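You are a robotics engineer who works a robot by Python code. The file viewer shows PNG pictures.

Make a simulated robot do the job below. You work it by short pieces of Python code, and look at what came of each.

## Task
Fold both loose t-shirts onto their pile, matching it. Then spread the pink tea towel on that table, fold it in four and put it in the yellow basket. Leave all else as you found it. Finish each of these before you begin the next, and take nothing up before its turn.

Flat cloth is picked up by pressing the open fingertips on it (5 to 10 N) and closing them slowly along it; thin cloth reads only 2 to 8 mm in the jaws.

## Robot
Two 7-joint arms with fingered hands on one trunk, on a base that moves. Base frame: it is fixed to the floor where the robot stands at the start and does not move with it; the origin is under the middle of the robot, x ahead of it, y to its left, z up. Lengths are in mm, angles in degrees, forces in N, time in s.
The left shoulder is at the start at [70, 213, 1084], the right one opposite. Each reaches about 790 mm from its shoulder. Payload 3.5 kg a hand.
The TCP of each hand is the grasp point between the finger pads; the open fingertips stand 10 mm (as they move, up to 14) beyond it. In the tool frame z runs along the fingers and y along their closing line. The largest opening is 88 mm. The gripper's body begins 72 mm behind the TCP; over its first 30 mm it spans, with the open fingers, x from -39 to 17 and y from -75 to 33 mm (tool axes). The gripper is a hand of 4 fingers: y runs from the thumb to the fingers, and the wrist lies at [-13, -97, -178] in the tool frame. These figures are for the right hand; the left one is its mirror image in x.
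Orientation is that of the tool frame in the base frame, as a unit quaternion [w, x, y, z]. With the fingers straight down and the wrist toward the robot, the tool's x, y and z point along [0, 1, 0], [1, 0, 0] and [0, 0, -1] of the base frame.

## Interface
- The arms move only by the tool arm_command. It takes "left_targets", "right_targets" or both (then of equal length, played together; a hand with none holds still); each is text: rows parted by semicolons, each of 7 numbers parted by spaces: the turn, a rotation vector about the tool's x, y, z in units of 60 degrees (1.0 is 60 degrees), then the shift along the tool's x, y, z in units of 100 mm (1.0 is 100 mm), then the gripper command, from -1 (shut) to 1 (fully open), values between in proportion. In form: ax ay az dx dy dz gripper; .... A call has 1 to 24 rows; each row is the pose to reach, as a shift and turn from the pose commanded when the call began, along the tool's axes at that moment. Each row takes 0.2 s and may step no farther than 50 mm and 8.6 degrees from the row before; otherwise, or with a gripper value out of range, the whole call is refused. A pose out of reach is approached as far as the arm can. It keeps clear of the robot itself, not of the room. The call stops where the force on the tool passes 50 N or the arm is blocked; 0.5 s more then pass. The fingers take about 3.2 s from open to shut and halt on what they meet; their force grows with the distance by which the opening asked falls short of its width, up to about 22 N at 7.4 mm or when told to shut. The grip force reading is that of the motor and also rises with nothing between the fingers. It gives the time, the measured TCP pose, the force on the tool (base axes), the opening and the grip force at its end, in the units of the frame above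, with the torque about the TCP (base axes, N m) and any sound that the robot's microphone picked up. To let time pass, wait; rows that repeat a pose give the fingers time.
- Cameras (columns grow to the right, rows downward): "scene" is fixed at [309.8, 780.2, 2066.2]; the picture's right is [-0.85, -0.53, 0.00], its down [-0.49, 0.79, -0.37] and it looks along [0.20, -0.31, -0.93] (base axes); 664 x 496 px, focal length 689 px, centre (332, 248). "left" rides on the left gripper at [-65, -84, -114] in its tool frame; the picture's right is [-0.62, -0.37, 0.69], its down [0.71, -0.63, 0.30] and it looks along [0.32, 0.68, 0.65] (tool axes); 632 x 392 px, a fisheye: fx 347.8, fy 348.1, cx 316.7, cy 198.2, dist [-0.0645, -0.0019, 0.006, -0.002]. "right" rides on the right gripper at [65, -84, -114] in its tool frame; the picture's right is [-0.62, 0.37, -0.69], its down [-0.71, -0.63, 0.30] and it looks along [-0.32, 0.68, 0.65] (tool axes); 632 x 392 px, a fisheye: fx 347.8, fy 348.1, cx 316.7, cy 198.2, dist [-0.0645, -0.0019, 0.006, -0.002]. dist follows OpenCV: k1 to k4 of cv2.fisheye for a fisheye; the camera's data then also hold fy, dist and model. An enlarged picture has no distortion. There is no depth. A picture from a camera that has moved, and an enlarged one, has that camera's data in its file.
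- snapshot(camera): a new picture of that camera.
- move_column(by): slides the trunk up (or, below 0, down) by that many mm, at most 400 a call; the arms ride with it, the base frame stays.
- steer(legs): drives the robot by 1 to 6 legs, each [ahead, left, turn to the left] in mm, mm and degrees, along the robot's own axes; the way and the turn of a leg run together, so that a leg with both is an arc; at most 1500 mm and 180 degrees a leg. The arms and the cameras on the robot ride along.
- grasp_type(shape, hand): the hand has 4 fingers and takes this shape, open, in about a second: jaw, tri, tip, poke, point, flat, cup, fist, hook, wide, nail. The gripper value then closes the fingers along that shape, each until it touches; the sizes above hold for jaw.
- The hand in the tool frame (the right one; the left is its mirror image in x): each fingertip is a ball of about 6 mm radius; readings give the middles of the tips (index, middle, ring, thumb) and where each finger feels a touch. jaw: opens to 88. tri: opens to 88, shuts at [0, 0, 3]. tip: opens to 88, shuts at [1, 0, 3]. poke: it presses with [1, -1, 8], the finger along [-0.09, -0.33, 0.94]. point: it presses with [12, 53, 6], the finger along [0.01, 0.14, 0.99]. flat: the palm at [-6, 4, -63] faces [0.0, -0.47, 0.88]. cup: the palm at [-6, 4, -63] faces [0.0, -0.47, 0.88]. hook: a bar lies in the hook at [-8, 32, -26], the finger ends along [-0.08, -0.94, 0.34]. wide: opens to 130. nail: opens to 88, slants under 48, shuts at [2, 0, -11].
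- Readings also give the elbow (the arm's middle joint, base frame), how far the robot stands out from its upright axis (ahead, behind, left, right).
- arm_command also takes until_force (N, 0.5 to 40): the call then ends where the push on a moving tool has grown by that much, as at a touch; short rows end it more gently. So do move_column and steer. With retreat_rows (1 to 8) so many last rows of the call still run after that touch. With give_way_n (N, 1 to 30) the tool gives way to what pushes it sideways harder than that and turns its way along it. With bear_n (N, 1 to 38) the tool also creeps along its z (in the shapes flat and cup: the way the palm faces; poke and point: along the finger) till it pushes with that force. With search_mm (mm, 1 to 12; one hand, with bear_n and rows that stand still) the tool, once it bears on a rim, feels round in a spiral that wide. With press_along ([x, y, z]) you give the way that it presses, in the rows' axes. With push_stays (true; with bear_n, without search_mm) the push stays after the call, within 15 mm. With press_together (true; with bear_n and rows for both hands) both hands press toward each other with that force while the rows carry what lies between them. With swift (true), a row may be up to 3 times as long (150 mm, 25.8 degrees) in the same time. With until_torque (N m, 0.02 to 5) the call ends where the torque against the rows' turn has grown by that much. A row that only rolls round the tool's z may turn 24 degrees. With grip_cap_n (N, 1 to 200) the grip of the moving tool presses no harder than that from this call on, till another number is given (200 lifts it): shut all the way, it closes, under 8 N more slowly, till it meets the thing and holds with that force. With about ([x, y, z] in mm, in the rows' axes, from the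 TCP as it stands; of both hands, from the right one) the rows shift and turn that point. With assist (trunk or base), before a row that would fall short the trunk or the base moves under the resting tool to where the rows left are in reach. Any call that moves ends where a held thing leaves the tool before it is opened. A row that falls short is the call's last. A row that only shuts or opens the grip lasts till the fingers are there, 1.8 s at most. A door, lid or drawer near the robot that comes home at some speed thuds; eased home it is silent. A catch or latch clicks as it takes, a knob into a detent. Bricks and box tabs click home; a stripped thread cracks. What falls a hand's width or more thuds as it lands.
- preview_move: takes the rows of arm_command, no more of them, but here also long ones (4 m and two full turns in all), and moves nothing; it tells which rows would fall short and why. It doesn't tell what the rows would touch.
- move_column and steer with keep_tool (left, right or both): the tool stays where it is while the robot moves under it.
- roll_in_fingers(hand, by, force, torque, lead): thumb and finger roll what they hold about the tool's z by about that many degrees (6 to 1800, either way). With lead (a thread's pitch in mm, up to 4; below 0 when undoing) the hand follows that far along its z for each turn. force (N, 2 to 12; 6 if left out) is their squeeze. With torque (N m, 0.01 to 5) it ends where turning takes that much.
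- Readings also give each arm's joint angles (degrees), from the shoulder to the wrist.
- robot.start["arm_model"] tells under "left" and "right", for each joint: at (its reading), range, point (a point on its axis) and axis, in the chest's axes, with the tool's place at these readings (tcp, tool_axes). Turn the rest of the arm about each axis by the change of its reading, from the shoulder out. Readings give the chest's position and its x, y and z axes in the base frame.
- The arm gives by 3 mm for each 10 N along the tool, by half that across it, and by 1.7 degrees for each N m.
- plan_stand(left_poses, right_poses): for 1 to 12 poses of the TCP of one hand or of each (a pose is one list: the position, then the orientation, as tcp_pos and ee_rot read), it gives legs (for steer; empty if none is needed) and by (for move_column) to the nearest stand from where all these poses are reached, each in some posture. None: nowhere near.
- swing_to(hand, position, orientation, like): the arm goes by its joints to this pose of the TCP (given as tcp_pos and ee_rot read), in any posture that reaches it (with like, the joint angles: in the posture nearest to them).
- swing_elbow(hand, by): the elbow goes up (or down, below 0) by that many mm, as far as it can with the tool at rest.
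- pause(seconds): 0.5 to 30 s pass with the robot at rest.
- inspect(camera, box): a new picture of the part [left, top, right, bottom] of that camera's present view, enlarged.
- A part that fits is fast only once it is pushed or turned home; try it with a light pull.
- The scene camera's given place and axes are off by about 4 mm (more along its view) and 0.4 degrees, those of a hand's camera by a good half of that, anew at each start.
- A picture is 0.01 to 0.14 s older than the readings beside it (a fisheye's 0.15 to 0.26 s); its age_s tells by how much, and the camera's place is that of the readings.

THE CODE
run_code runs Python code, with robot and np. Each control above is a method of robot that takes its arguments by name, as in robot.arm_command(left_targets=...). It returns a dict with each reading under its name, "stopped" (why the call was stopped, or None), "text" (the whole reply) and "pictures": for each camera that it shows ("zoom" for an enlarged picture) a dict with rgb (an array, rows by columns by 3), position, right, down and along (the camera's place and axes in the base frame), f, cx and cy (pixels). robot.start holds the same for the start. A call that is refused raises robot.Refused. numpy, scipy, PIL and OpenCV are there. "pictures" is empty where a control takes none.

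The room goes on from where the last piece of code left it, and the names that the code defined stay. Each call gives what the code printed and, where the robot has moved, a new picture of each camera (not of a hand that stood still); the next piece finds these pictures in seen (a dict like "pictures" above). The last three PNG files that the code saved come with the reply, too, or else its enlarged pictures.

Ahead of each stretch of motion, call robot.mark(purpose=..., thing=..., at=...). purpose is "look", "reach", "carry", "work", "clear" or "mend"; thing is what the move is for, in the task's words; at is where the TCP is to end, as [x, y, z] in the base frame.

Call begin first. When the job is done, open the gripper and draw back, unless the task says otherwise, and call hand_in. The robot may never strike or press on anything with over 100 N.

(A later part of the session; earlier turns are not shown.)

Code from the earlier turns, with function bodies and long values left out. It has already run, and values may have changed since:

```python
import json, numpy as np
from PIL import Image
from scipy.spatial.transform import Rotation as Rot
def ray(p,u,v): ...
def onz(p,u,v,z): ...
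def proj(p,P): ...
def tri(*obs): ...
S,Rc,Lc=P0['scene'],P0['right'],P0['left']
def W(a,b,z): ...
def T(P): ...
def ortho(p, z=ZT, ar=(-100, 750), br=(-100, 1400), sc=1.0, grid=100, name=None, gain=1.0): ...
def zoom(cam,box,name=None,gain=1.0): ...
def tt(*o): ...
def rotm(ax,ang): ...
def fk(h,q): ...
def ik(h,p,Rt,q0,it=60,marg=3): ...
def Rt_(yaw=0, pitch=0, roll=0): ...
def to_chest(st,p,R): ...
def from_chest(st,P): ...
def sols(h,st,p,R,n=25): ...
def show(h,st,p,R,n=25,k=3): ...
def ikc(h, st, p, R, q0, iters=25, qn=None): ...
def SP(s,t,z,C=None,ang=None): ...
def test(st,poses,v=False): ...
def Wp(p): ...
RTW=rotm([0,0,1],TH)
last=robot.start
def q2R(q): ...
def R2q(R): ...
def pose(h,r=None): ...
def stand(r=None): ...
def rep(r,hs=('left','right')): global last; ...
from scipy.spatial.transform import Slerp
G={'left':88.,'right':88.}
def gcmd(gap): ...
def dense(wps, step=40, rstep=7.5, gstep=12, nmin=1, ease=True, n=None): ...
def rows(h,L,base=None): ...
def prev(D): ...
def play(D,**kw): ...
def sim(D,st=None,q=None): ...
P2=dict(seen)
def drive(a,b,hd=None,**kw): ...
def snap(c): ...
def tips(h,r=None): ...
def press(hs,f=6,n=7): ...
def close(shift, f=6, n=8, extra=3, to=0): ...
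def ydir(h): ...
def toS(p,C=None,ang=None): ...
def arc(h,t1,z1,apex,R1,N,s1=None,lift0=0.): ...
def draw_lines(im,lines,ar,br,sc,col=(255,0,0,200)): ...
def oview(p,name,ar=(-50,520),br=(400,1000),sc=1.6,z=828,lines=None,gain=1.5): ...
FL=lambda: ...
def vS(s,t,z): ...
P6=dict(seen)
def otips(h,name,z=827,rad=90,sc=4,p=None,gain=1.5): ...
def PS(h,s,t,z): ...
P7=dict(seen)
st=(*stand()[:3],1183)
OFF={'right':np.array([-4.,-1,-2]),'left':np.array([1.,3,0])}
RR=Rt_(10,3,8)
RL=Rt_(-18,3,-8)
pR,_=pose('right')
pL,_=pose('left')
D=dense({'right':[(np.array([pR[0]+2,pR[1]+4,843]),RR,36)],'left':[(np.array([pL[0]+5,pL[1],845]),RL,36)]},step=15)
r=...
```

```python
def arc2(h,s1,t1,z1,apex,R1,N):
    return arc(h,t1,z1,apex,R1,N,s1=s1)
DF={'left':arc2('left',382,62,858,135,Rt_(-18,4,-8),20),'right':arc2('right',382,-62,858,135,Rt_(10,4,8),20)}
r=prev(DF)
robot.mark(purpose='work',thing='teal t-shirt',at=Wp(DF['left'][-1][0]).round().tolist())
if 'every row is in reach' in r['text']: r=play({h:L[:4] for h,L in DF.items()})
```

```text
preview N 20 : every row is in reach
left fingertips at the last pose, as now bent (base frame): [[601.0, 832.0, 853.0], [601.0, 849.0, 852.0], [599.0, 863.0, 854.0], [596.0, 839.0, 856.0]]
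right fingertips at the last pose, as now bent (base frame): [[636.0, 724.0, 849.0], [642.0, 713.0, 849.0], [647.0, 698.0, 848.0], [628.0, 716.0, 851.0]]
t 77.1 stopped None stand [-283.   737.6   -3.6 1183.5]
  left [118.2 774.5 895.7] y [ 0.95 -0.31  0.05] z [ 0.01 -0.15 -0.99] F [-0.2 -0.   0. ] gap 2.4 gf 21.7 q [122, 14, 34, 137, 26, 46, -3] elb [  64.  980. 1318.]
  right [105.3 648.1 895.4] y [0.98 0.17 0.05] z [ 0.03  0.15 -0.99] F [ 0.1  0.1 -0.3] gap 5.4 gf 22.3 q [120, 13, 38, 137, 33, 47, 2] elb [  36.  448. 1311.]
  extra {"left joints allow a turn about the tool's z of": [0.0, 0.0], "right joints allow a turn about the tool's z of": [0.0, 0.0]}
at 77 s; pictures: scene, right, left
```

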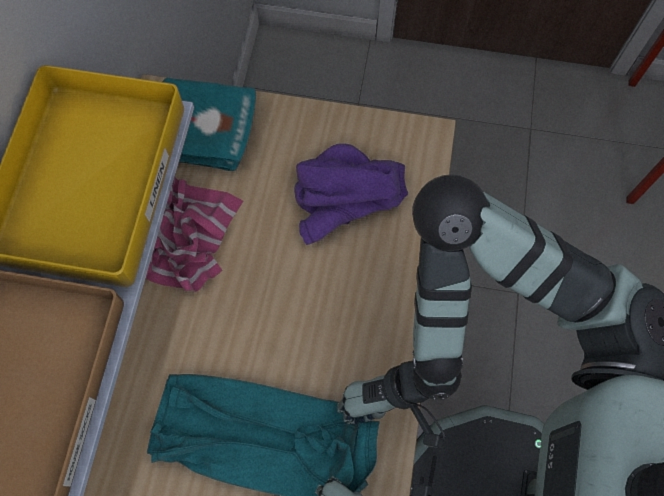

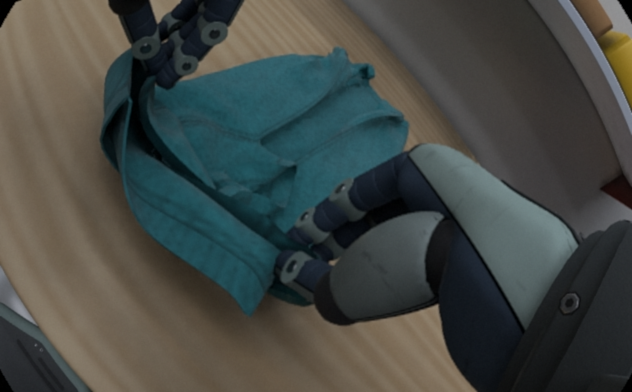

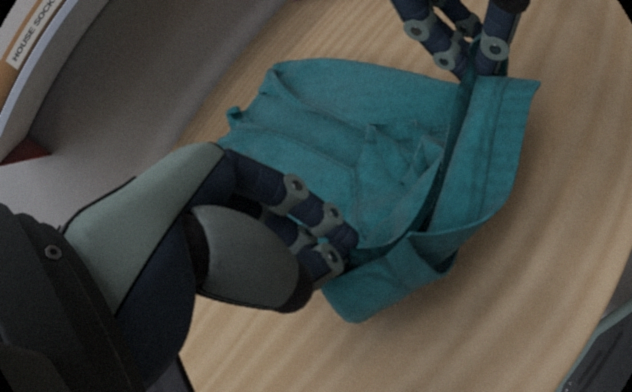

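```python
D={h:L[4:] for h,L in DF.items()}
D['left']=[(p+vS(0,7*min(1,(i+1)/6),0),R,g) for i,(p,R,g) in enumerate(D['left'])]
r=play(D)
oview(snap('scene'),'o1.png',br=(560,850),ar=(150,520),lines=FL(),z=838,sc=2.4)
```

```text
t 80.9 stopped None stand [-283.   737.6   -3.6 1183.2]
  left [412.6 761.8 858.6] y [ 0.95 -0.31  0.08] z [ 0.03 -0.16 -0.99] F [-0.1  0.1  0.5] gap 2.4 gf 22.4 q [98, 6, 32, 56, 9, -5, -28] elb [  99.  936. 1198.]
  right [397.5 627.7 856.1] y [0.98 0.17 0.07] z [ 0.05  0.15 -0.99] F [ 0.2 -0.3  0.7] gap 5.4 gf 21.9 q [97, 6, 36, 58, 13, -2, -29] elb [  71.  484. 1198.]
  extra {"left joints allow a turn about the tool's z of": [30.0, -50.0], "right joints allow a turn about the tool's z of": [40.0, -40.0]}
at 81 s; pictures: scene, right, left, o1.png
```

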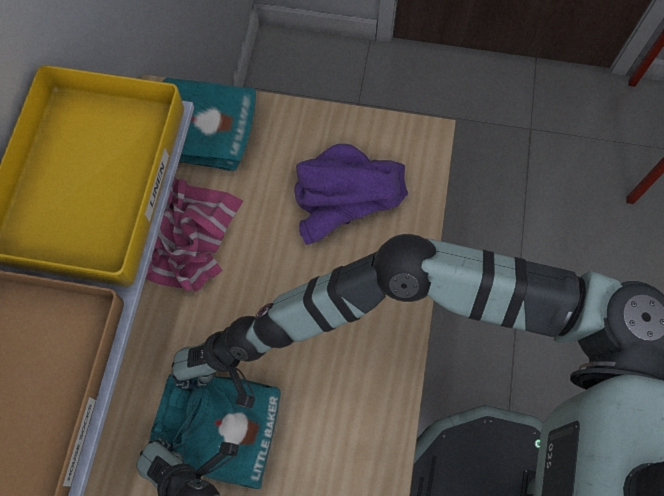

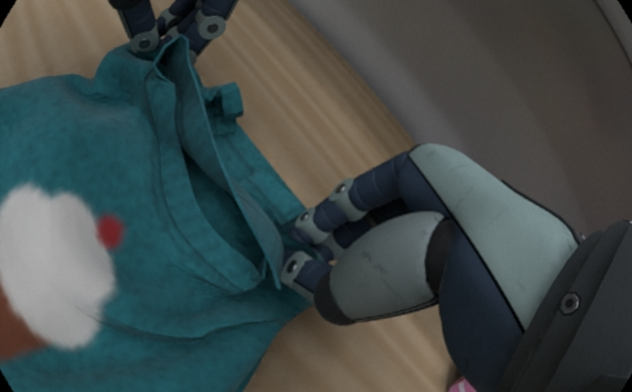

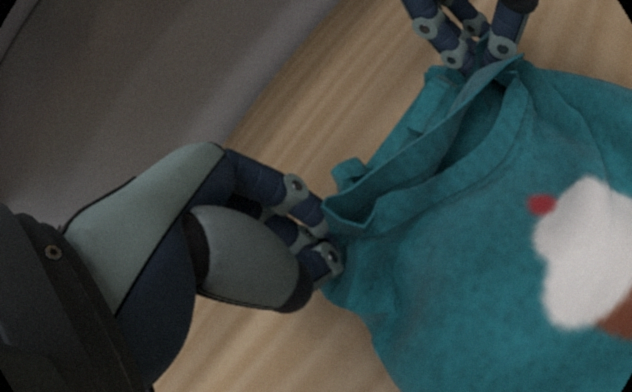

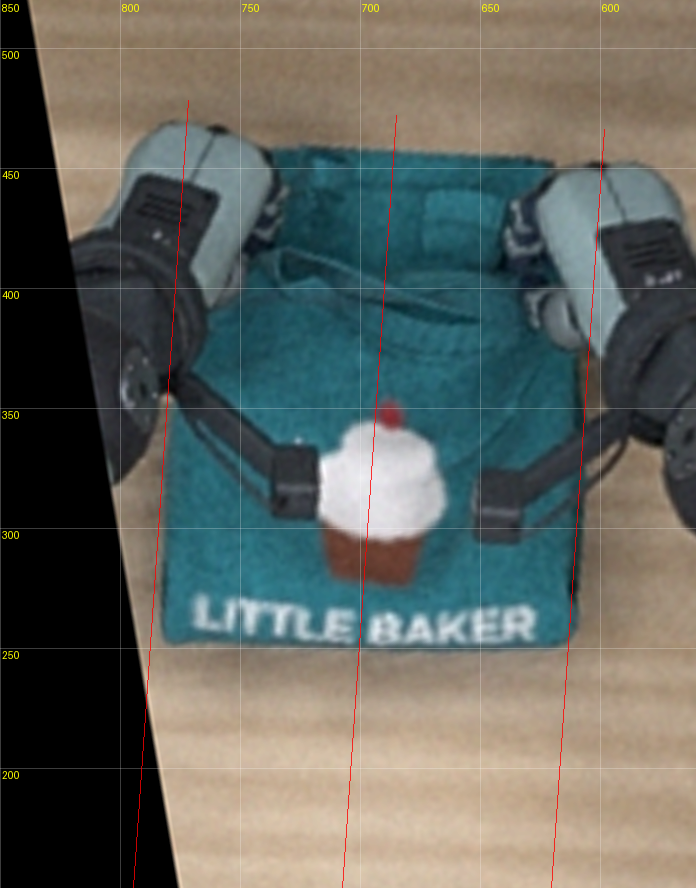

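```python
pR,R_R=pose('right'); pL,R_L=pose('left')
robot.mark(purpose='clear',thing='teal t-shirt',at=Wp(pL+vS(-60,0,70)).round().tolist())
def rel(p,R,sg,R2):
    return [(p+vS(14,0,-2),R,0),(p+vS(22,0,-2),R,18),(p+vS(44,sg*3,0),R,34),(p+vS(58,sg*6,22),R,38),(p+vS(40,sg*8,55),R2,38),(p+vS(-50,sg*8,75),R2,38)]
D=dense({'left':rel(pL,R_L,1,Rt_(-16,8,-8)),'right':rel(pR,R_R,-1,Rt_(10,8,8))},step=24,gstep=5.5)
r=prev(D)
if 'every row is in reach' in r['text']:
    r=play(D)
    oview(snap('scene'),'o1.png',br=(560,850),ar=(150,520),lines=FL(),z=838,sc=2.4)
```

```text
preview N 14 : left hand would fall short: row 8 (row 8: the arm is stretched; short by 18.0 mm and 0.0 degrees; another posture of the arm reaches the last pose; with assist the robot looks for a place from which the rows are in reach)
right hand would fall short: row 8 (row 8: the arm is stretched; short by 6.0 mm and 0.0 degrees; another posture of the arm reaches the last pose; with assist the robot looks for a place from which the rows are in reach)
left fingertips at the last pose, as now bent (base frame): [[552.0, 830.0, 933.0], [550.0, 847.0, 931.0], [547.0, 861.0, 934.0], [545.0, 837.0, 935.0]]
right fingertips at the last pose, as now bent (base frame): [[592.0, 701.0, 931.0], [598.0, 690.0, 930.0], [602.0, 674.0, 929.0], [584.0, 693.0, 932.0]]
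at 81 s; pictures: scene
```

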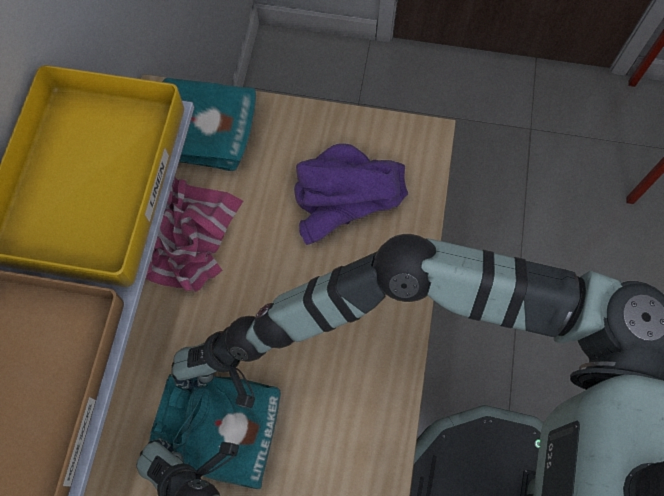

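```python
def rel(p,R,sg,R2):
    Rm=Slerp([0,1],Rot.from_matrix([R,R2]))(0.5).as_matrix()
    return [(p+vS(14,0,-2),R,0),(p+vS(22,0,-2),R,18),(p+vS(44,sg*3,1),Rm,34),(p+vS(56,sg*6,22),R2,38),(p+vS(40,sg*8,55),R2,38),(p+vS(-50,sg*8,75),R2,38)]
D=dense({'left':rel(pL,R_L,1,Rt_(-16,14,-8)),'right':rel(pR,R_R,-1,Rt_(10,14,8))},step=24,gstep=5.5)
r=prev(D)
if 'every row is in reach' in r['text']:
    r=play(D)
    oview(snap('scene'),'o1.png',br=(560,850),ar=(150,520),lines=FL(),z=838,sc=2.4)
```

```text
preview N 14 : every row is in reach
left fingertips at the last pose, as now bent (base frame): [[552.0, 830.0, 934.0], [550.0, 847.0, 932.0], [547.0, 861.0, 934.0], [545.0, 837.0, 936.0]]
right fingertips at the last pose, as now bent (base frame): [[592.0, 701.0, 932.0], [598.0, 690.0, 931.0], [602.0, 674.0, 929.0], [584.0, 693.0, 932.0]]
t 85.0 stopped None stand [-283.   737.6   -3.6 1183.5]
  left [364.1 773.3 934.3] y [ 0.93 -0.26  0.24] z [ 0.19 -0.2  -0.96] F [ 0.2  0.4 -0.1] gap 38.1 gf 0.1 q [115, 16, 33, 90, 10, 18, -27] elb [  77.  992. 1282.]
  right [347.5 622.8 932.2] y [0.96 0.17 0.24] z [ 0.21  0.18 -0.96] F [-0.1 -0.4  0. ] gap 37.4 gf 0.1 q [113, 18, 36, 91, 11, 19, -30] elb [  43.  426. 1276.]
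  extra {"left joints allow a turn about the tool's z of": [100.0, -80.0], "right joints allow a turn about the tool's z of": [90.0, -100.0]}
at 85 s; pictures: scene, right, left, o1.png
```

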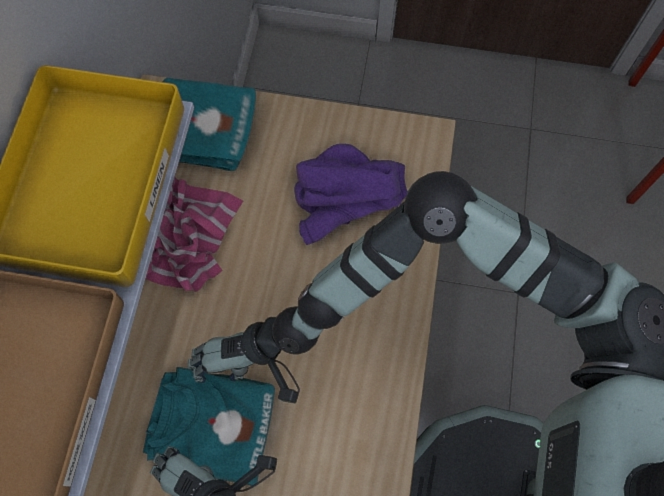

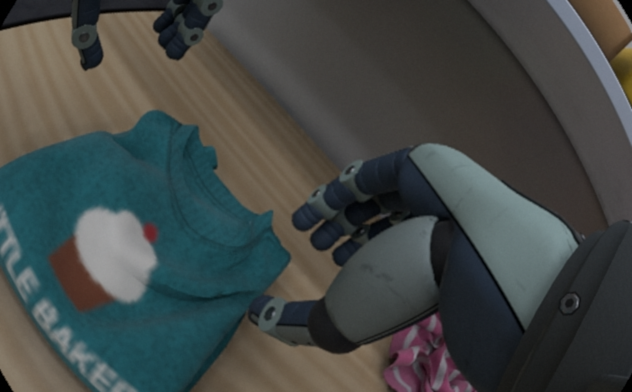

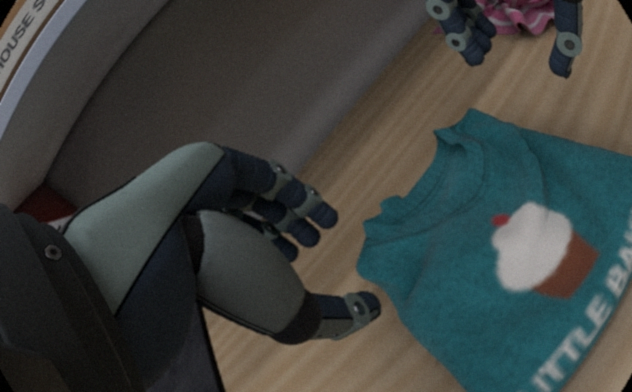

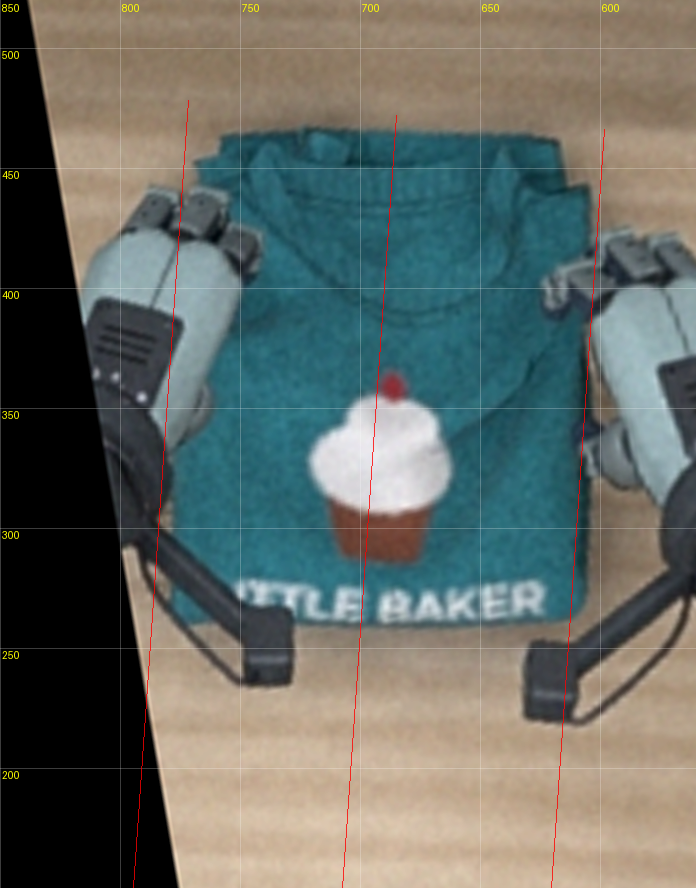

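```python
robot.mark(purpose='reach',thing='teal t-shirt',at=W(340,632,840).round().tolist())
RR=Rt_(16,2,8); RL=Rt_(-16,2,-8)
D=dense({'right':[(np.array([340,630,858]),RR,38)],'left':[(np.array([343,757,860]),RL,38)]},step=22)
r=prev(D)
if 'every row is in reach' in r['text']:
    r=play(D)
    robot.mark(purpose='work',thing='teal t-shirt',at=W(42,632,838).round().tolist())
    D={h:[(*pose(h),G[h])]*12 for h in ('left','right')}
    r=play(D,bear_n=4,push_stays=True)
    print(r['text'][-600:])
    oview(snap('scene'),'o1.png',br=(560,850),ar=(150,520),z=838,sc=2.4)
```

```text
preview N 4 : every row is in reach
left fingertips at the last pose, as now bent (base frame): [[556.0, 812.0, 858.0], [554.0, 826.0, 856.0], [553.0, 840.0, 857.0], [505.0, 811.0, 857.0]]
right fingertips at the last pose, as now bent (base frame): [[593.0, 716.0, 856.0], [602.0, 706.0, 854.0], [611.0, 694.0, 855.0], [557.0, 681.0, 855.0]]
t 86.4 stopped None stand [-283.   737.6   -3.6 1183.5]
  right [339.1 630.9 858. ] y [0.96 0.27 0.04] z [-0.    0.15 -0.99] F [ 0.2 -0.4  0.1] gap 37.4 gf 0.0 q [104, 12, 34, 77, 10, 4, -32] elb [  62.  454. 1231.]
  left [342.4 756.6 859.7] y [ 0.96 -0.27  0.04] z [-0.   -0.14 -0.99] F [-0.   0.4  0.4] gap 38.1 gf 0.0 q [106, 10, 33, 80, 14, 9, -23] elb [  93.  956. 1242.]
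  extra {"left joints allow a turn about the tool's z of": [80.0, -70.0], "right joints allow a turn about the tool's z of": [70.0, -60.0]}
t 89.4 stopped None stand [-283.   737.6   -3.6 1183.5]
  left [342.8 755.  847.4] y [ 0.96 -0.27  0.04] z [-0.   -0.14 -0.99] F [0.3 0.2 1.8] gap 37.2 gf 0.0 q [104, 9, 33, 79, 14, 10, -23] elb [  95.  952. 1232.]
  right [340.2 632.6 841.4] y [0.96 0.27 0.04] z [-0.    0.15 -0.99] F [ 0.1 -0.8  2.4] gap 37.7 gf 0.1 q [101, 11, 34, 75, 9, 4, -32] elb [  65.  458. 1218.]
  extra {'left_mean force': [-0.01, 0.2, 1.09], 'left_still pressing with': 4, 'right_mean force': [0.31, -0.32, 0.64], 'right_still pressing with': 4, "left joints allow a turn about the tool's z of": [70.0, -70.0], "right joints allow a turn about the tool's z of": [70.0, -60.0]}
e: 0.1
right_shape: jaw
right_fingertips: [[4.6, 25.4, 3.3], [-8.9, 25.7, 3.8], [-22.8, 25.1, -0.4], [0.1, -24.8, 1.6]]
right_joint angles: [101.4, 10.9, 33.8, 74.6, 8.9, 4.2, -32.5]
right_elbow: [388.0, 431.9, 1217.9]
left joints allow a turn about the tool's z of: [70.0, -70.0]
right joints allow a turn about the tool's z of: [70.0, -60.0]
trunk travel left (down, up): [-746.0, 94.0]
robot x, y, heading: [-40.2, 557.6, 18.9]
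stands out: [680.0, 260.0, 310.0, 320.0]
chest position: [-31.7, 555.5, 1183.5]
chest axes: [[0.9461, 0.3238, -0.0037], [-0.3238, 0.9461, 0.0001], [0.0036, 0.0012, 1.0]]
at 90 s; pictures: scene, right, left, o1.png
```

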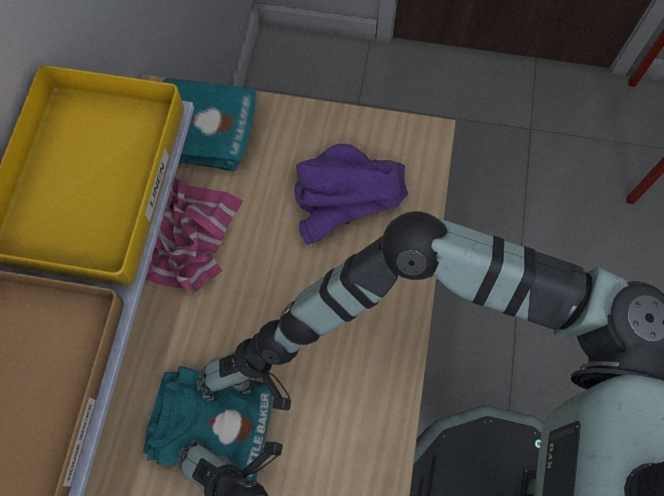

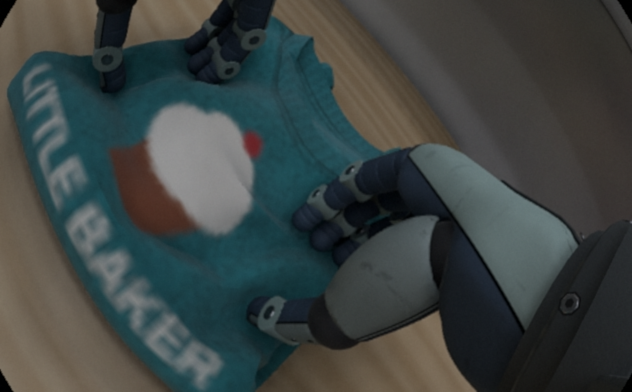

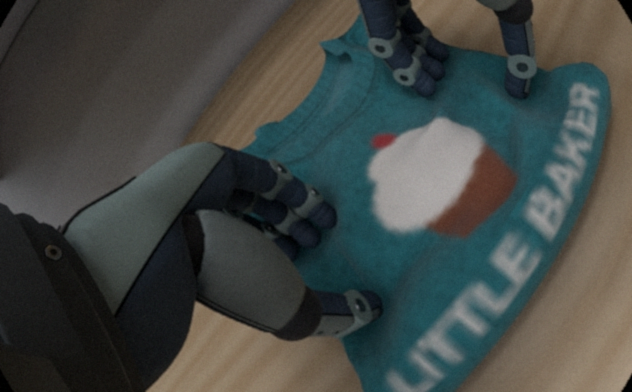

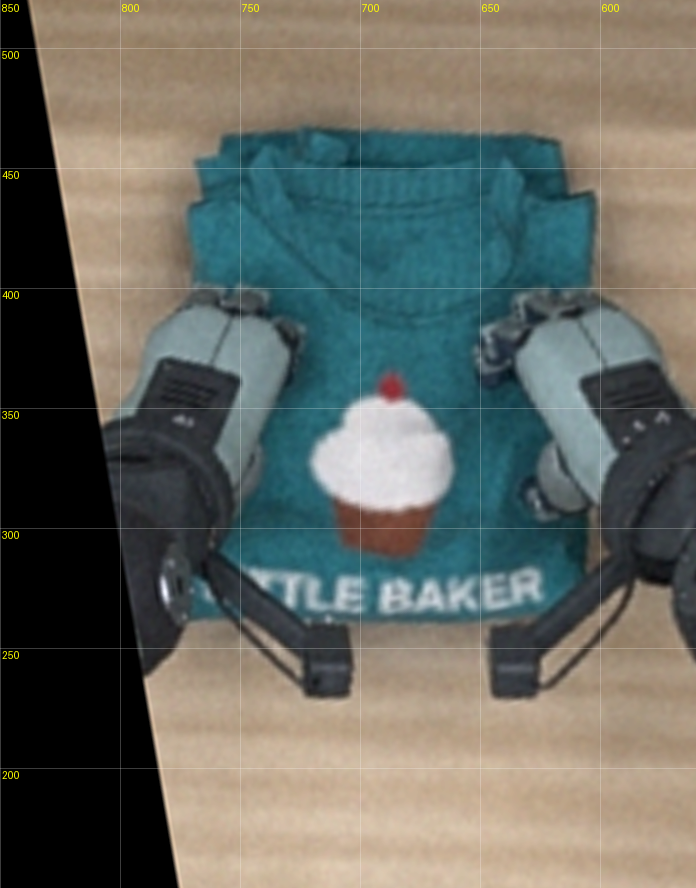

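```python
ims=[ortho(p,z=0,ar=(-1500,700),br=(-1000,1600),sc=0.28,gain=1.5,grid=200) for p in (P6['right'],P2['right'],S,P7['left'])]
M=Image.new('RGB',(ims[0].width*2,ims[0].height*2))
for i,im in enumerate(ims): M.paste(im,((i%2)*im.width,(i//2)*im.height))
M.save('o1.png')
```

```text
at 90 s; pictures: o1.png
```

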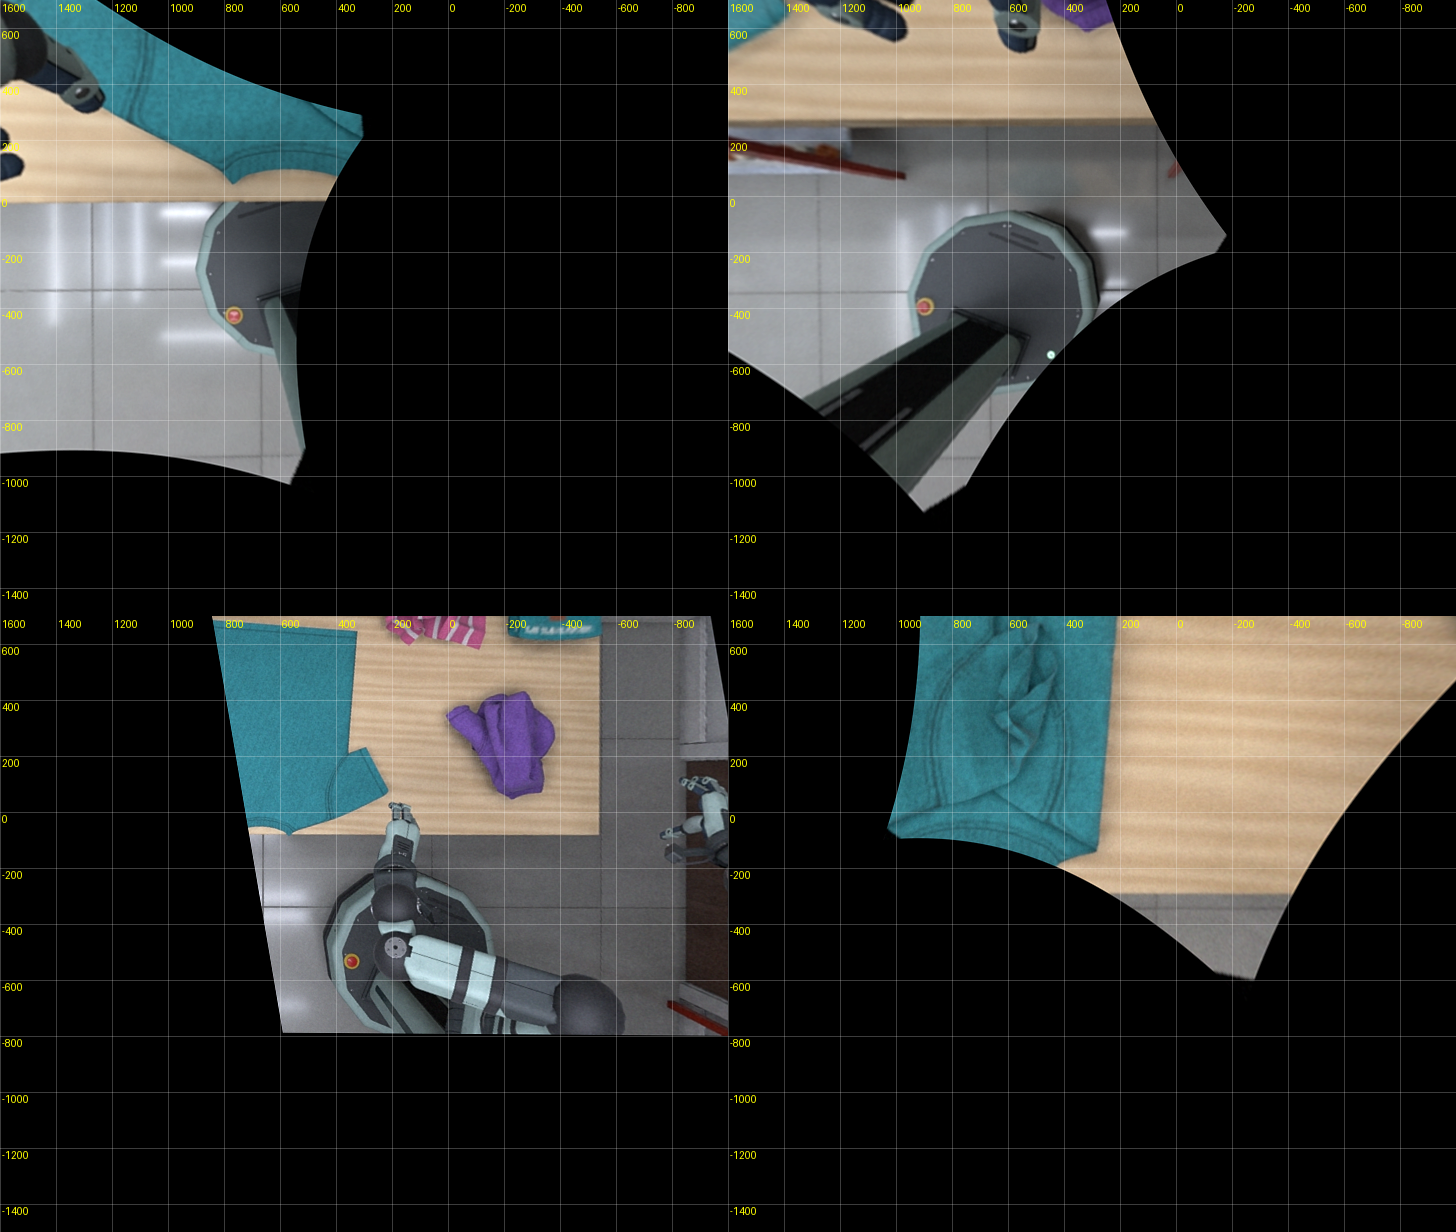

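```python
st=stand()
r=drive(st[0]-290,st[1])
for uv in [(630,203),(632,85)]: print(T(onz(seen['scene'],*uv,0)).round())
oview(snap('scene'),'o1.png',br=(560,850),ar=(-100,250),z=838,sc=2.4)
```

```text
t 104.6 stopped None stand [-568.9  733.9   -3.6 1183.4]
  left [ 54.6 753.5 843.5] y [ 0.96 -0.28  0.04] z [-0.   -0.14 -0.99] F [ 0.3 -0.   1.3] gap 28.2 gf 0.3 q [104, 9, 33, 78, 13, 10, -23] elb [-192.  950. 1229.]
  right [ 52.6 632.7 840. ] y [0.96 0.27 0.04] z [-0.    0.15 -0.99] F [-0.3 -0.5  4.2] gap 39.1 gf 0.0 q [101, 11, 34, 74, 9, 4, -32] elb [-223.  458. 1216.]
[-684. -318.    0.]
[-686. -789.    0.]
at 105 s; pictures: scene, right, left, o1.png
```

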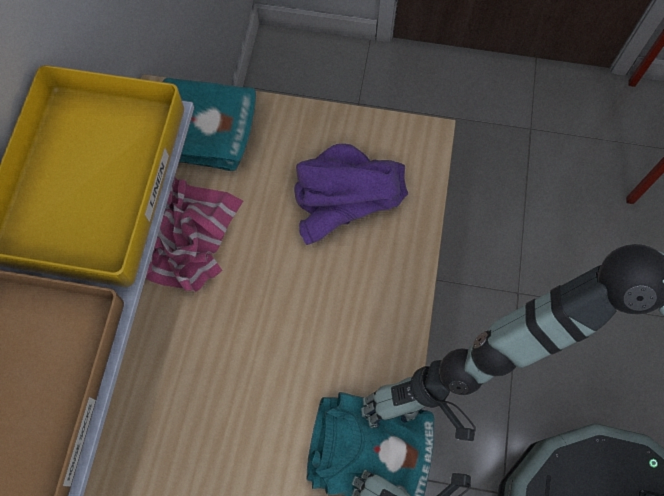

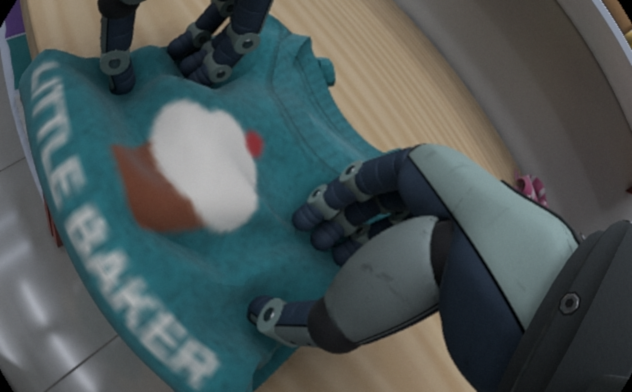

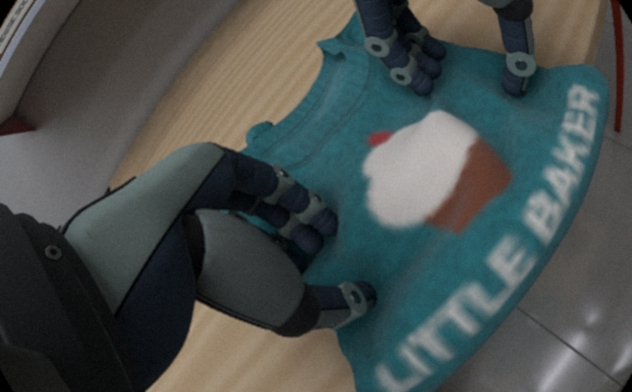

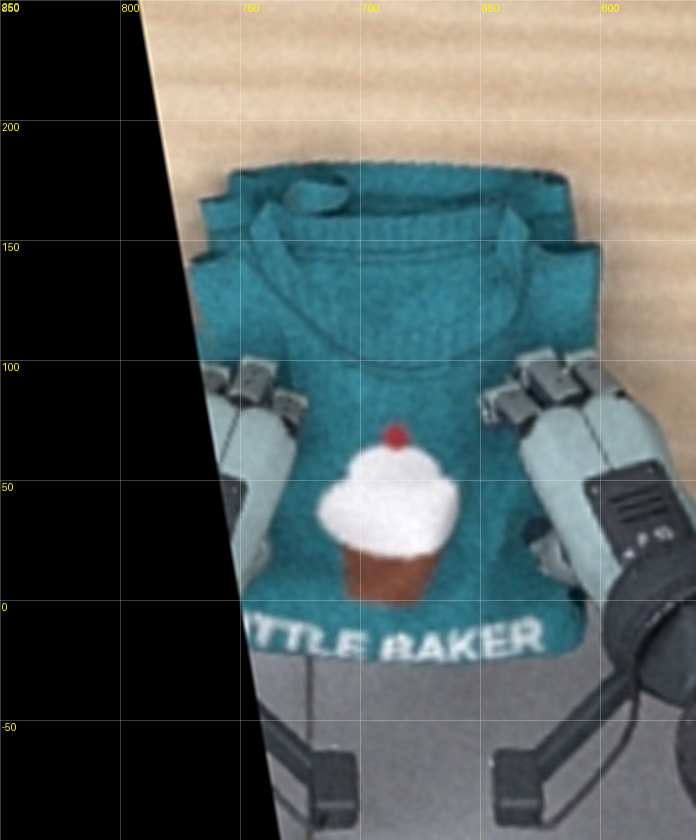

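```python
G['left']=G['right']=38.
D={h:[(pose(h)[0]+np.array([-13*(i+1)/4,0,0]),pose(h)[1],38) for i in range(4)] for h in ('left','right')}
r=play(D,bear_n=3.5)
RRs=Rt_(0,62,16); RLs=Rt_(0,62,-16)
pR,R_R=pose('right'); pL,R_L=pose('left')
def way(p,R,b,R2,sg):
    return [(p+[0,0,26],R,40),(np.array([-25,b,885]),Rt_(sg*8,25,sg*12),55),(np.array([-70,b,860]),Rt_(sg*2,48,sg*15),70),(np.array([-72,b,826]),R2,70)]
D=dense({'right':way(pR,R_R,630,RRs,1),'left':way(pL,R_L,754,RLs,-1)},step=30)
r=prev(D); sim(D)
```

```text
t 106.2 stopped None stand [-569.1  733.8   -3.6 1183.4]
  left [ 41.5 753.  842.3] y [ 0.96 -0.28  0.04] z [-0.   -0.14 -0.99] F [1.  0.1 2.2] gap 27.7 gf 0.2 q [104, 9, 33, 82, 14, 12, -22] elb [-193.  954. 1233.]
  right [ 39.9 632.9 840.1] y [0.96 0.27 0.04] z [-0.    0.15 -0.99] F [ 1.3 -0.3  3.3] gap 39.1 gf 0.0 q [102, 12, 34, 78, 9, 7, -32] elb [-225.  453. 1223.]
  extra {"left joints allow a turn about the tool's z of": [80.0, -70.0], "right joints allow a turn about the tool's z of": [70.0, -70.0]}
preview N 10 : every row is in reach
left fingertips at the last pose, as now bent (base frame): [[160.0, 653.0, 842.0], [158.0, 666.0, 840.0], [151.0, 679.0, 834.0], [142.0, 650.0, 806.0]]
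right fingertips at the last pose, as now bent (base frame): [[205.0, 549.0, 846.0], [214.0, 538.0, 846.0], [220.0, 525.0, 844.0], [185.0, 535.0, 801.0]]
right 0 [ 40. 633. 856.] [103.  12.  35.  78.  11.   5. -33.] elb [-230.  451. 1227.] wr [ -50.  568. 1026.] e 0 m 35
right 4 [-33. 630. 884.] [100.  26.  30. 110. -27.  51. -60.] elb [-253.  381. 1208.] wr [-192.  559.  989.] e 0 m 34
right 8 [-72. 630. 835.] [  39.   31.   70.   89.  -78.   17. -128.] elb [-363.  379.  969.] wr [-265.  568.  840.] e 0 m 6
right 9 [-72. 630. 826.] [  33.   29.   76.   83.  -77.   10. -128.] elb [-379.  390.  952.] wr [-265.  569.  819.] e 0 m 7
left 0 [ 42. 753. 858.] [105.  10.  35.  81.  16.  10. -24.] elb [-198.  958. 1238.] wr [ -48.  817. 1029.] e 0 m 33
left 4 [-33. 754. 884.] [104.  16.  29. 113. -11.  64. -36.] elb [-200.  992. 1231.] wr [-192.  825.  989.] e 0 m 31
left 8 [-72. 754. 835.] [ 84. -18.  -0.  98. -22. 111. -15.] elb [-218.  834. 1127.] wr [-265.  816.  840.] e 0 m 4
left 9 [-72. 754. 826.] [ 81. -13.   8.  94.  -0. 112.  -3.] elb [-215.  855. 1110.] wr [-263.  815.  821.] e 4 m 3
at 106 s; pictures: scene, right, left
```

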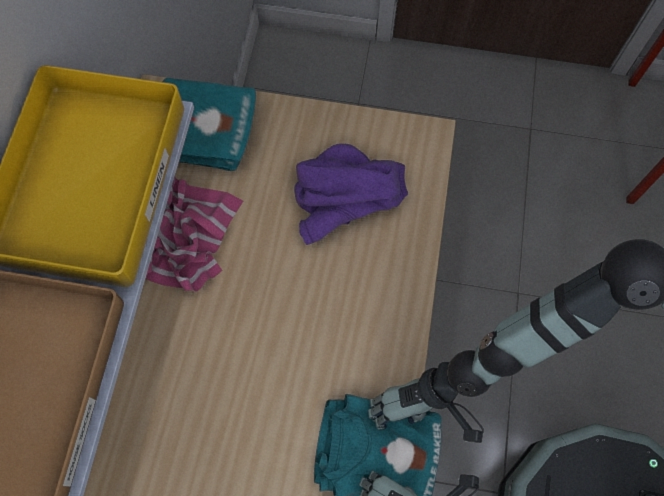

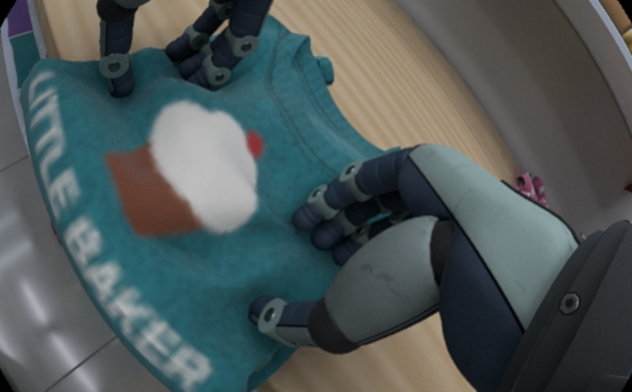

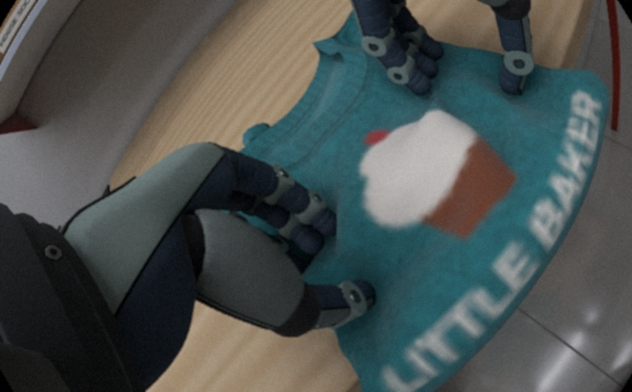

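```python
robot.mark(purpose='reach',thing='teal t-shirt',at=W(-10,630,828).round().tolist())
r=play(D)
print(tips('right').round(1)); print(tips('left').round(1))
```

```text
t 109.6 stopped None stand [-569.1  733.8   -3.6 1183.3]
  right [-72.8 629.4 825.2] y [ 0.47 -0.    0.88] z [ 0.85  0.27 -0.45] F [-0.  -1.9  0.5] gap 71.1 gf 0.1 q [38, 27, 66, 82, -84, 15, -126] elb [-358.  394.  961.]
  left [-72.8 755.1 825.2] y [ 0.47 -0.    0.88] z [ 0.85 -0.27 -0.45] F [1.1 0.3 0.1] gap 71.6 gf 0.1 q [81, -16, 3, 95, -12, 115, -10] elb [-216.  842. 1108.]
  extra {"left joints allow a turn about the tool's z of": [70.0, -180.0], "right joints allow a turn about the tool's z of": [110.0, -160.0]}
[[-51.7 634.9 860.9]
 [-48.7 621.4 858.2]
 [-47.6 607.2 858.3]
 [-90.1 630.4 787.4]]
[[-51.6 748.7 859.7]
 [-49.  763.1 858.8]
 [-47.  776.9 858. ]
 [-90.2 754.8 787. ]]
at 110 s; pictures: scene, right, left
```

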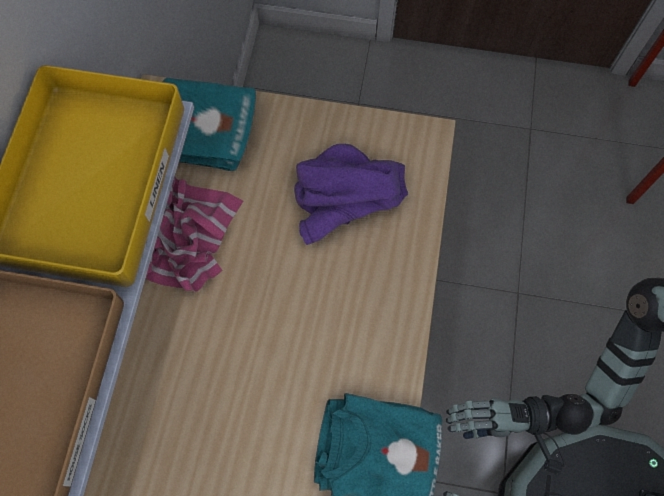

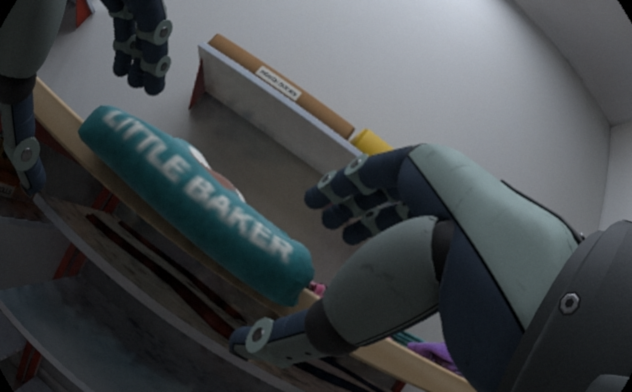

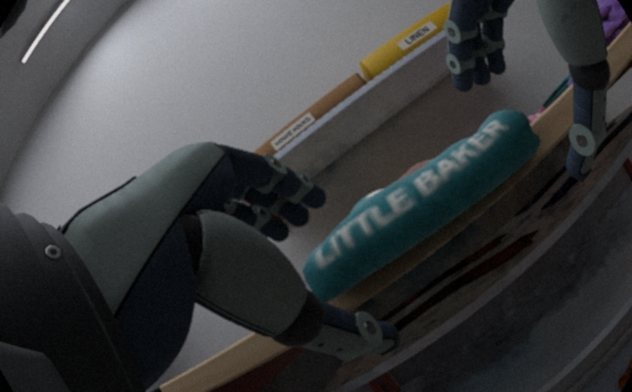

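```python
P8=dict(seen)
print('R of BAKER',tt((seen['right'],284,254),(seen['left'],493,130)))
print('L of LITTLE',tt((seen['right'],105,125),(seen['left'],322,268)))
print('B',tt((seen['right'],196,192),(seen['left'],420,186)))
def ona(p,u,v,a):
    o,d=ray(p,u,v); o=T(o); d=RTW.T@d; return (o+d*(a-o[0])/d[0]).round()
for uv in [(80,131),(103,106),(312,270),(288,305),(190,236),(210,170)]: print('r',uv,ona(seen['right'],*uv,-28))
for uv in [(304,268),(322,300),(510,111),(539,145),(430,235),(410,175)]: print('l',uv,ona(seen['left'],*uv,-28))
for uv in [(40,80),(36,106),(320,296),(440,366),(420,386)]: print('edge r',uv,ona(seen['right'],*uv,-2))
for uv in [(165,383),(250,338),(250,355),(570,88)]: print('edge l',uv,ona(seen['left'],*uv,2))
```

```text
R of BAKER (array([ 13., 623., 834.]), [3.5, 3.5])
L of LITTLE (array([-13., 775., 827.]), [6.0, 6.0])
B (array([ -5., 695., 832.]), [5.6, 5.6])
r (80, 131) [-28. 778. 807.]
r (103, 106) [-28. 776. 829.]
r (312, 270) [-28. 610. 829.]
r (288, 305) [-28. 610. 804.]
r (190, 236) [-28. 678. 803.]
r (210, 170) [-28. 692. 840.]
l (304, 268) [-28. 782. 838.]
l (322, 300) [-28. 784. 816.]
l (510, 111) [-28. 622. 836.]
l (539, 145) [-28. 621. 808.]
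l (430, 235) [-28. 711. 810.]
l (410, 175) [-28. 700. 844.]
edge r (40, 80) [ -2. 865. 811.]
edge r (36, 106) [ -2. 849. 795.]
edge r (320, 296) [ -2. 589. 821.]
edge r (440, 366) [ -2. 465. 824.]
edge r (420, 386) [ -2. 472. 801.]
edge l (165, 383) [  2. 966. 825.]
edge l (250, 338) [  2. 856. 822.]
edge l (250, 355) [  2. 865. 811.]
edge l (570, 88) [  2. 544. 821.]
at 110 s; pictures: none, as the robot has not moved
```

```python
D=dense({'right':[(np.array([0,634,826]),RRs,70)],'left':[(np.array([4,758,826]),RLs,70)]},step=18)
r=play(D)
print(tips('right').round(1)); print(tips('left').round(1))
if not r['stopped']:
    robot.mark(purpose='work',thing='teal t-shirt',at=W(-13,634,832).round().tolist())
    r=close({'right':[-14,0,5],'left':[-14,0,5]},f=0,n=13,extra=3)
    print(r['left_fingertips'],r['right_fingertips'])
```

```text
t 111.8 stopped None stand [-569.1  733.8   -3.6 1183.5]
  right [-2.000e-01  6.346e+02  8.260e+02] y [ 0.47 -0.    0.88] z [ 0.85  0.28 -0.45] F [ 0.2 -1.7  0.2] gap 71.1 gf 0.0 q [37, 23, 82, 70, -68, 9, -119] elb [-352.  416.  955.]
  left [  4.2 758.1 826.1] y [0.47 0.   0.88] z [ 0.85 -0.28 -0.45] F [ 1.   0.1 -0.4] gap 71.6 gf 0.1 q [81, -12, 1, 82, -12, 101, -8] elb [-209.  858. 1111.]
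  extra {"left joints allow a turn about the tool's z of": [30.0, -160.0], "right joints allow a turn about the tool's z of": [140.0, -170.0]}
[[ 20.7 640.  861.8]
 [ 23.7 626.5 859.1]
 [ 24.8 612.3 859.2]
 [-17.4 635.6 788.1]]
[[ 25.3 752.  860.7]
 [ 27.9 766.4 859.7]
 [ 29.9 780.2 858.8]
 [-13.1 757.5 787.9]]
t 115.4 stopped None stand [-569.1  733.8   -3.6 1183.6]
  right [-13.8 634.3 831.8] y [ 0.46 -0.    0.89] z [ 0.85  0.27 -0.45] F [ 0.3 -1.9  2.9] gap 4.1 gf 21.6 q [37, 25, 80, 74, -70, 10, -122] elb [-356.  408.  957.]
  left [ -8.9 757.8 832.4] y [0.47 0.01 0.89] z [ 0.85 -0.28 -0.45] F [1.9 0.4 4.4] gap 4.6 gf 22.2 q [82, -13, 2, 85, -12, 104, -8] elb [-209.  855. 1117.]
  extra {'left_mean force': [1.75, 0.31, 3.68], 'right_mean force': [0.89, -1.25, 2.62], "left joints allow a turn about the tool's z of": [30.0, -160.0], "right joints allow a turn about the tool's z of": [140.0, -170.0]}
[[-3.5, 9.0, 3.5], [10.8, 8.4, 3.9], [23.8, 4.0, 0.6], [0.1, -8.1, -0.1]] [[6.7, 7.3, 2.6], [-9.4, 9.2, 4.0], [-23.7, 6.2, 1.5], [0.7, -7.7, 1.0]]
at 116 s; pictures: scene, right, left
```

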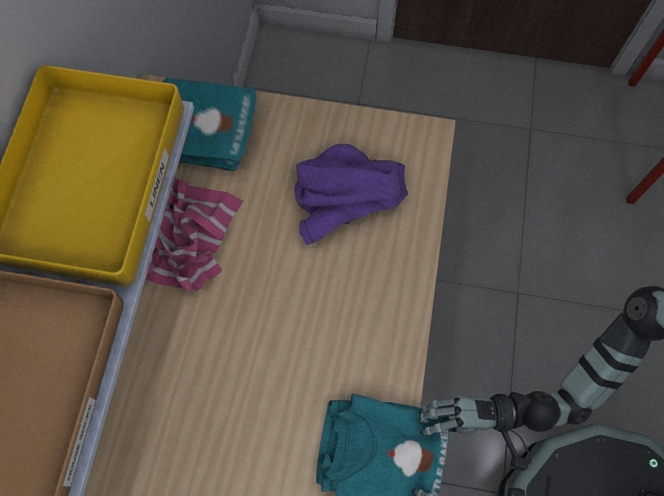

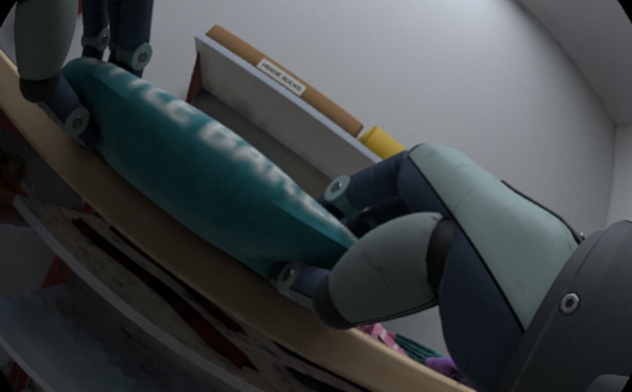

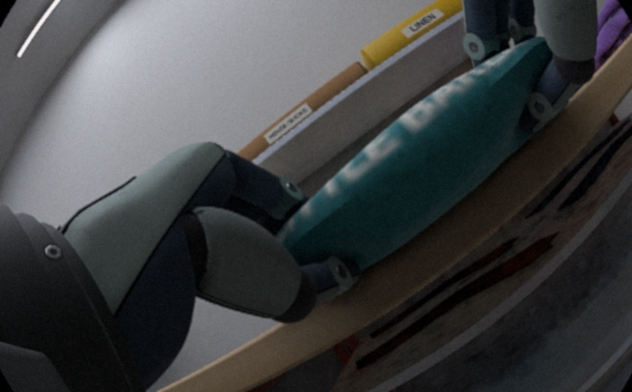

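```python
pR,_=pose('right'); pL,_=pose('left'); HS=(pL-pR)/2; cen=(pL+pR)/2; print(HS,cen)
def pair(c,pitch,rl=-16,rr=16,yaw=0,gap=None,hs=None):
    hs=HS if hs is None else hs; d=rotm([0,0,1],np.radians(yaw))@hs; c=np.asarray(c,float)
    return {'left':(c+d,Rt_(yaw,pitch,rl),gap),'right':(c-d,Rt_(yaw,pitch,rr),gap)}
def pairs(L): return {h:[w[h] for w in L] for h in ('left','right')}
D=dense(pairs([pair(cen+[4,0,45],56),pair(cen+[35,-5,130],48),pair(cen+[45,-30,215],45),pair([20,628,1105],45,-12,20,yaw=-3.6)]),step=30)
r=prev(D)
robot.mark(purpose='carry',thing='teal t-shirt',at=W(445,45,868).round().tolist())
if 'every row is in reach' in r['text']: r=play(D)
```

```text
[ 2.46312911 61.73834299  0.3       ] [-11.34065439 696.0848221  832.1       ]
preview N 10 : every row is in reach
left fingertips at the last pose, as now bent (base frame): [[275.0, 626.0, 1108.0], [270.0, 643.0, 1105.0], [264.0, 653.0, 1102.0], [260.0, 627.0, 1097.0]]
right fingertips at the last pose, as now bent (base frame): [[301.0, 525.0, 1109.0], [312.0, 509.0, 1105.0], [316.0, 496.0, 1100.0], [295.0, 514.0, 1097.0]]
t 119.2 stopped None stand [-569.1  733.8   -3.6 1184.3]
  left [  25.9  687.  1103. ] y [ 0.71 -0.05  0.7 ] z [ 0.67 -0.25 -0.69] F [ 0.5  0.1 -0.1] gap 2.7 gf 22.0 q [102, 23, 81, 111, 44, 69, -29] elb [-203. 1014. 1241.]
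  right [  14.6  566.2 1104.1] y [ 0.71 -0.04  0.7 ] z [ 0.68  0.3  -0.67] F [ 0.  -1.2  0.1] gap 0.9 gf 22.0 q [72, 58, 106, 122, 6, 47, -80] elb [-354.  270. 1137.]
  extra {"left joints allow a turn about the tool's z of": [170.0, -10.0], "right joints allow a turn about the tool's z of": [20.0, -190.0]}
at 119 s; pictures: scene, right, left
```

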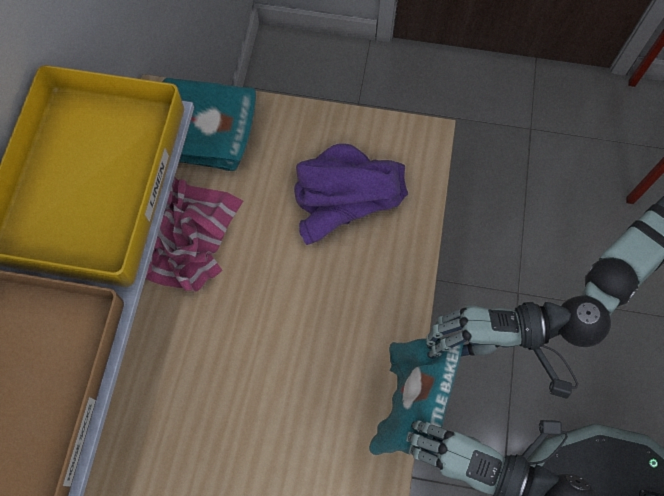

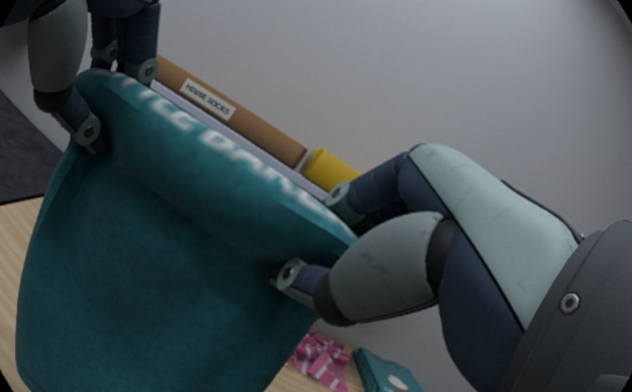

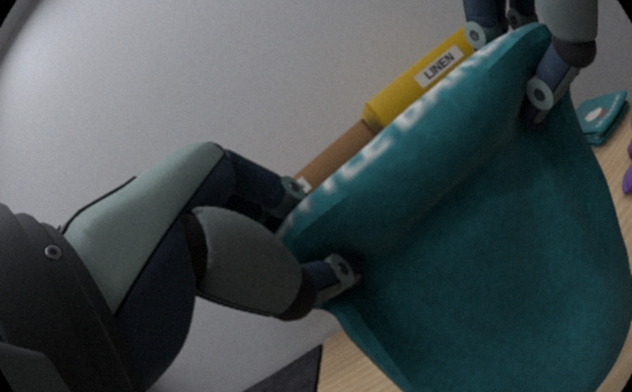

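```python
zs=zoom('scene',[340,320,490,470],'z0.png',1.6)
for z in (920,950,980): print(z,[T(onz(seen['scene'],u,v,z)).round()[:2] for u,v in [(391,344),(390,370),(378,425),(371,450)]])
print(last['left_fingertips'],last['right_fingertips'])
zoom('right',[0,200,330,392],'z1.png',1.6);
```

```text
920 [array([ 73., 519.]), array([ 69., 563.]), array([ 76., 655.]), array([ 81., 696.])]
950 [array([ 75., 527.]), array([ 70., 570.]), array([ 77., 659.]), array([ 82., 699.])]
980 [array([ 76., 534.]), array([ 72., 576.]), array([ 78., 664.]), array([ 84., 702.])]
[[-5.6, 9.6, 3.5], [10.5, 7.2, 3.3], [23.1, 1.1, -2.1], [-1.9, -8.2, 1.2]] [[4.8, 8.3, 4.1], [-10.1, 6.7, 3.0], [-23.4, -1.6, -0.8], [0.7, -6.8, 1.5]]
at 123 s; pictures: z0.png, z1.png
```

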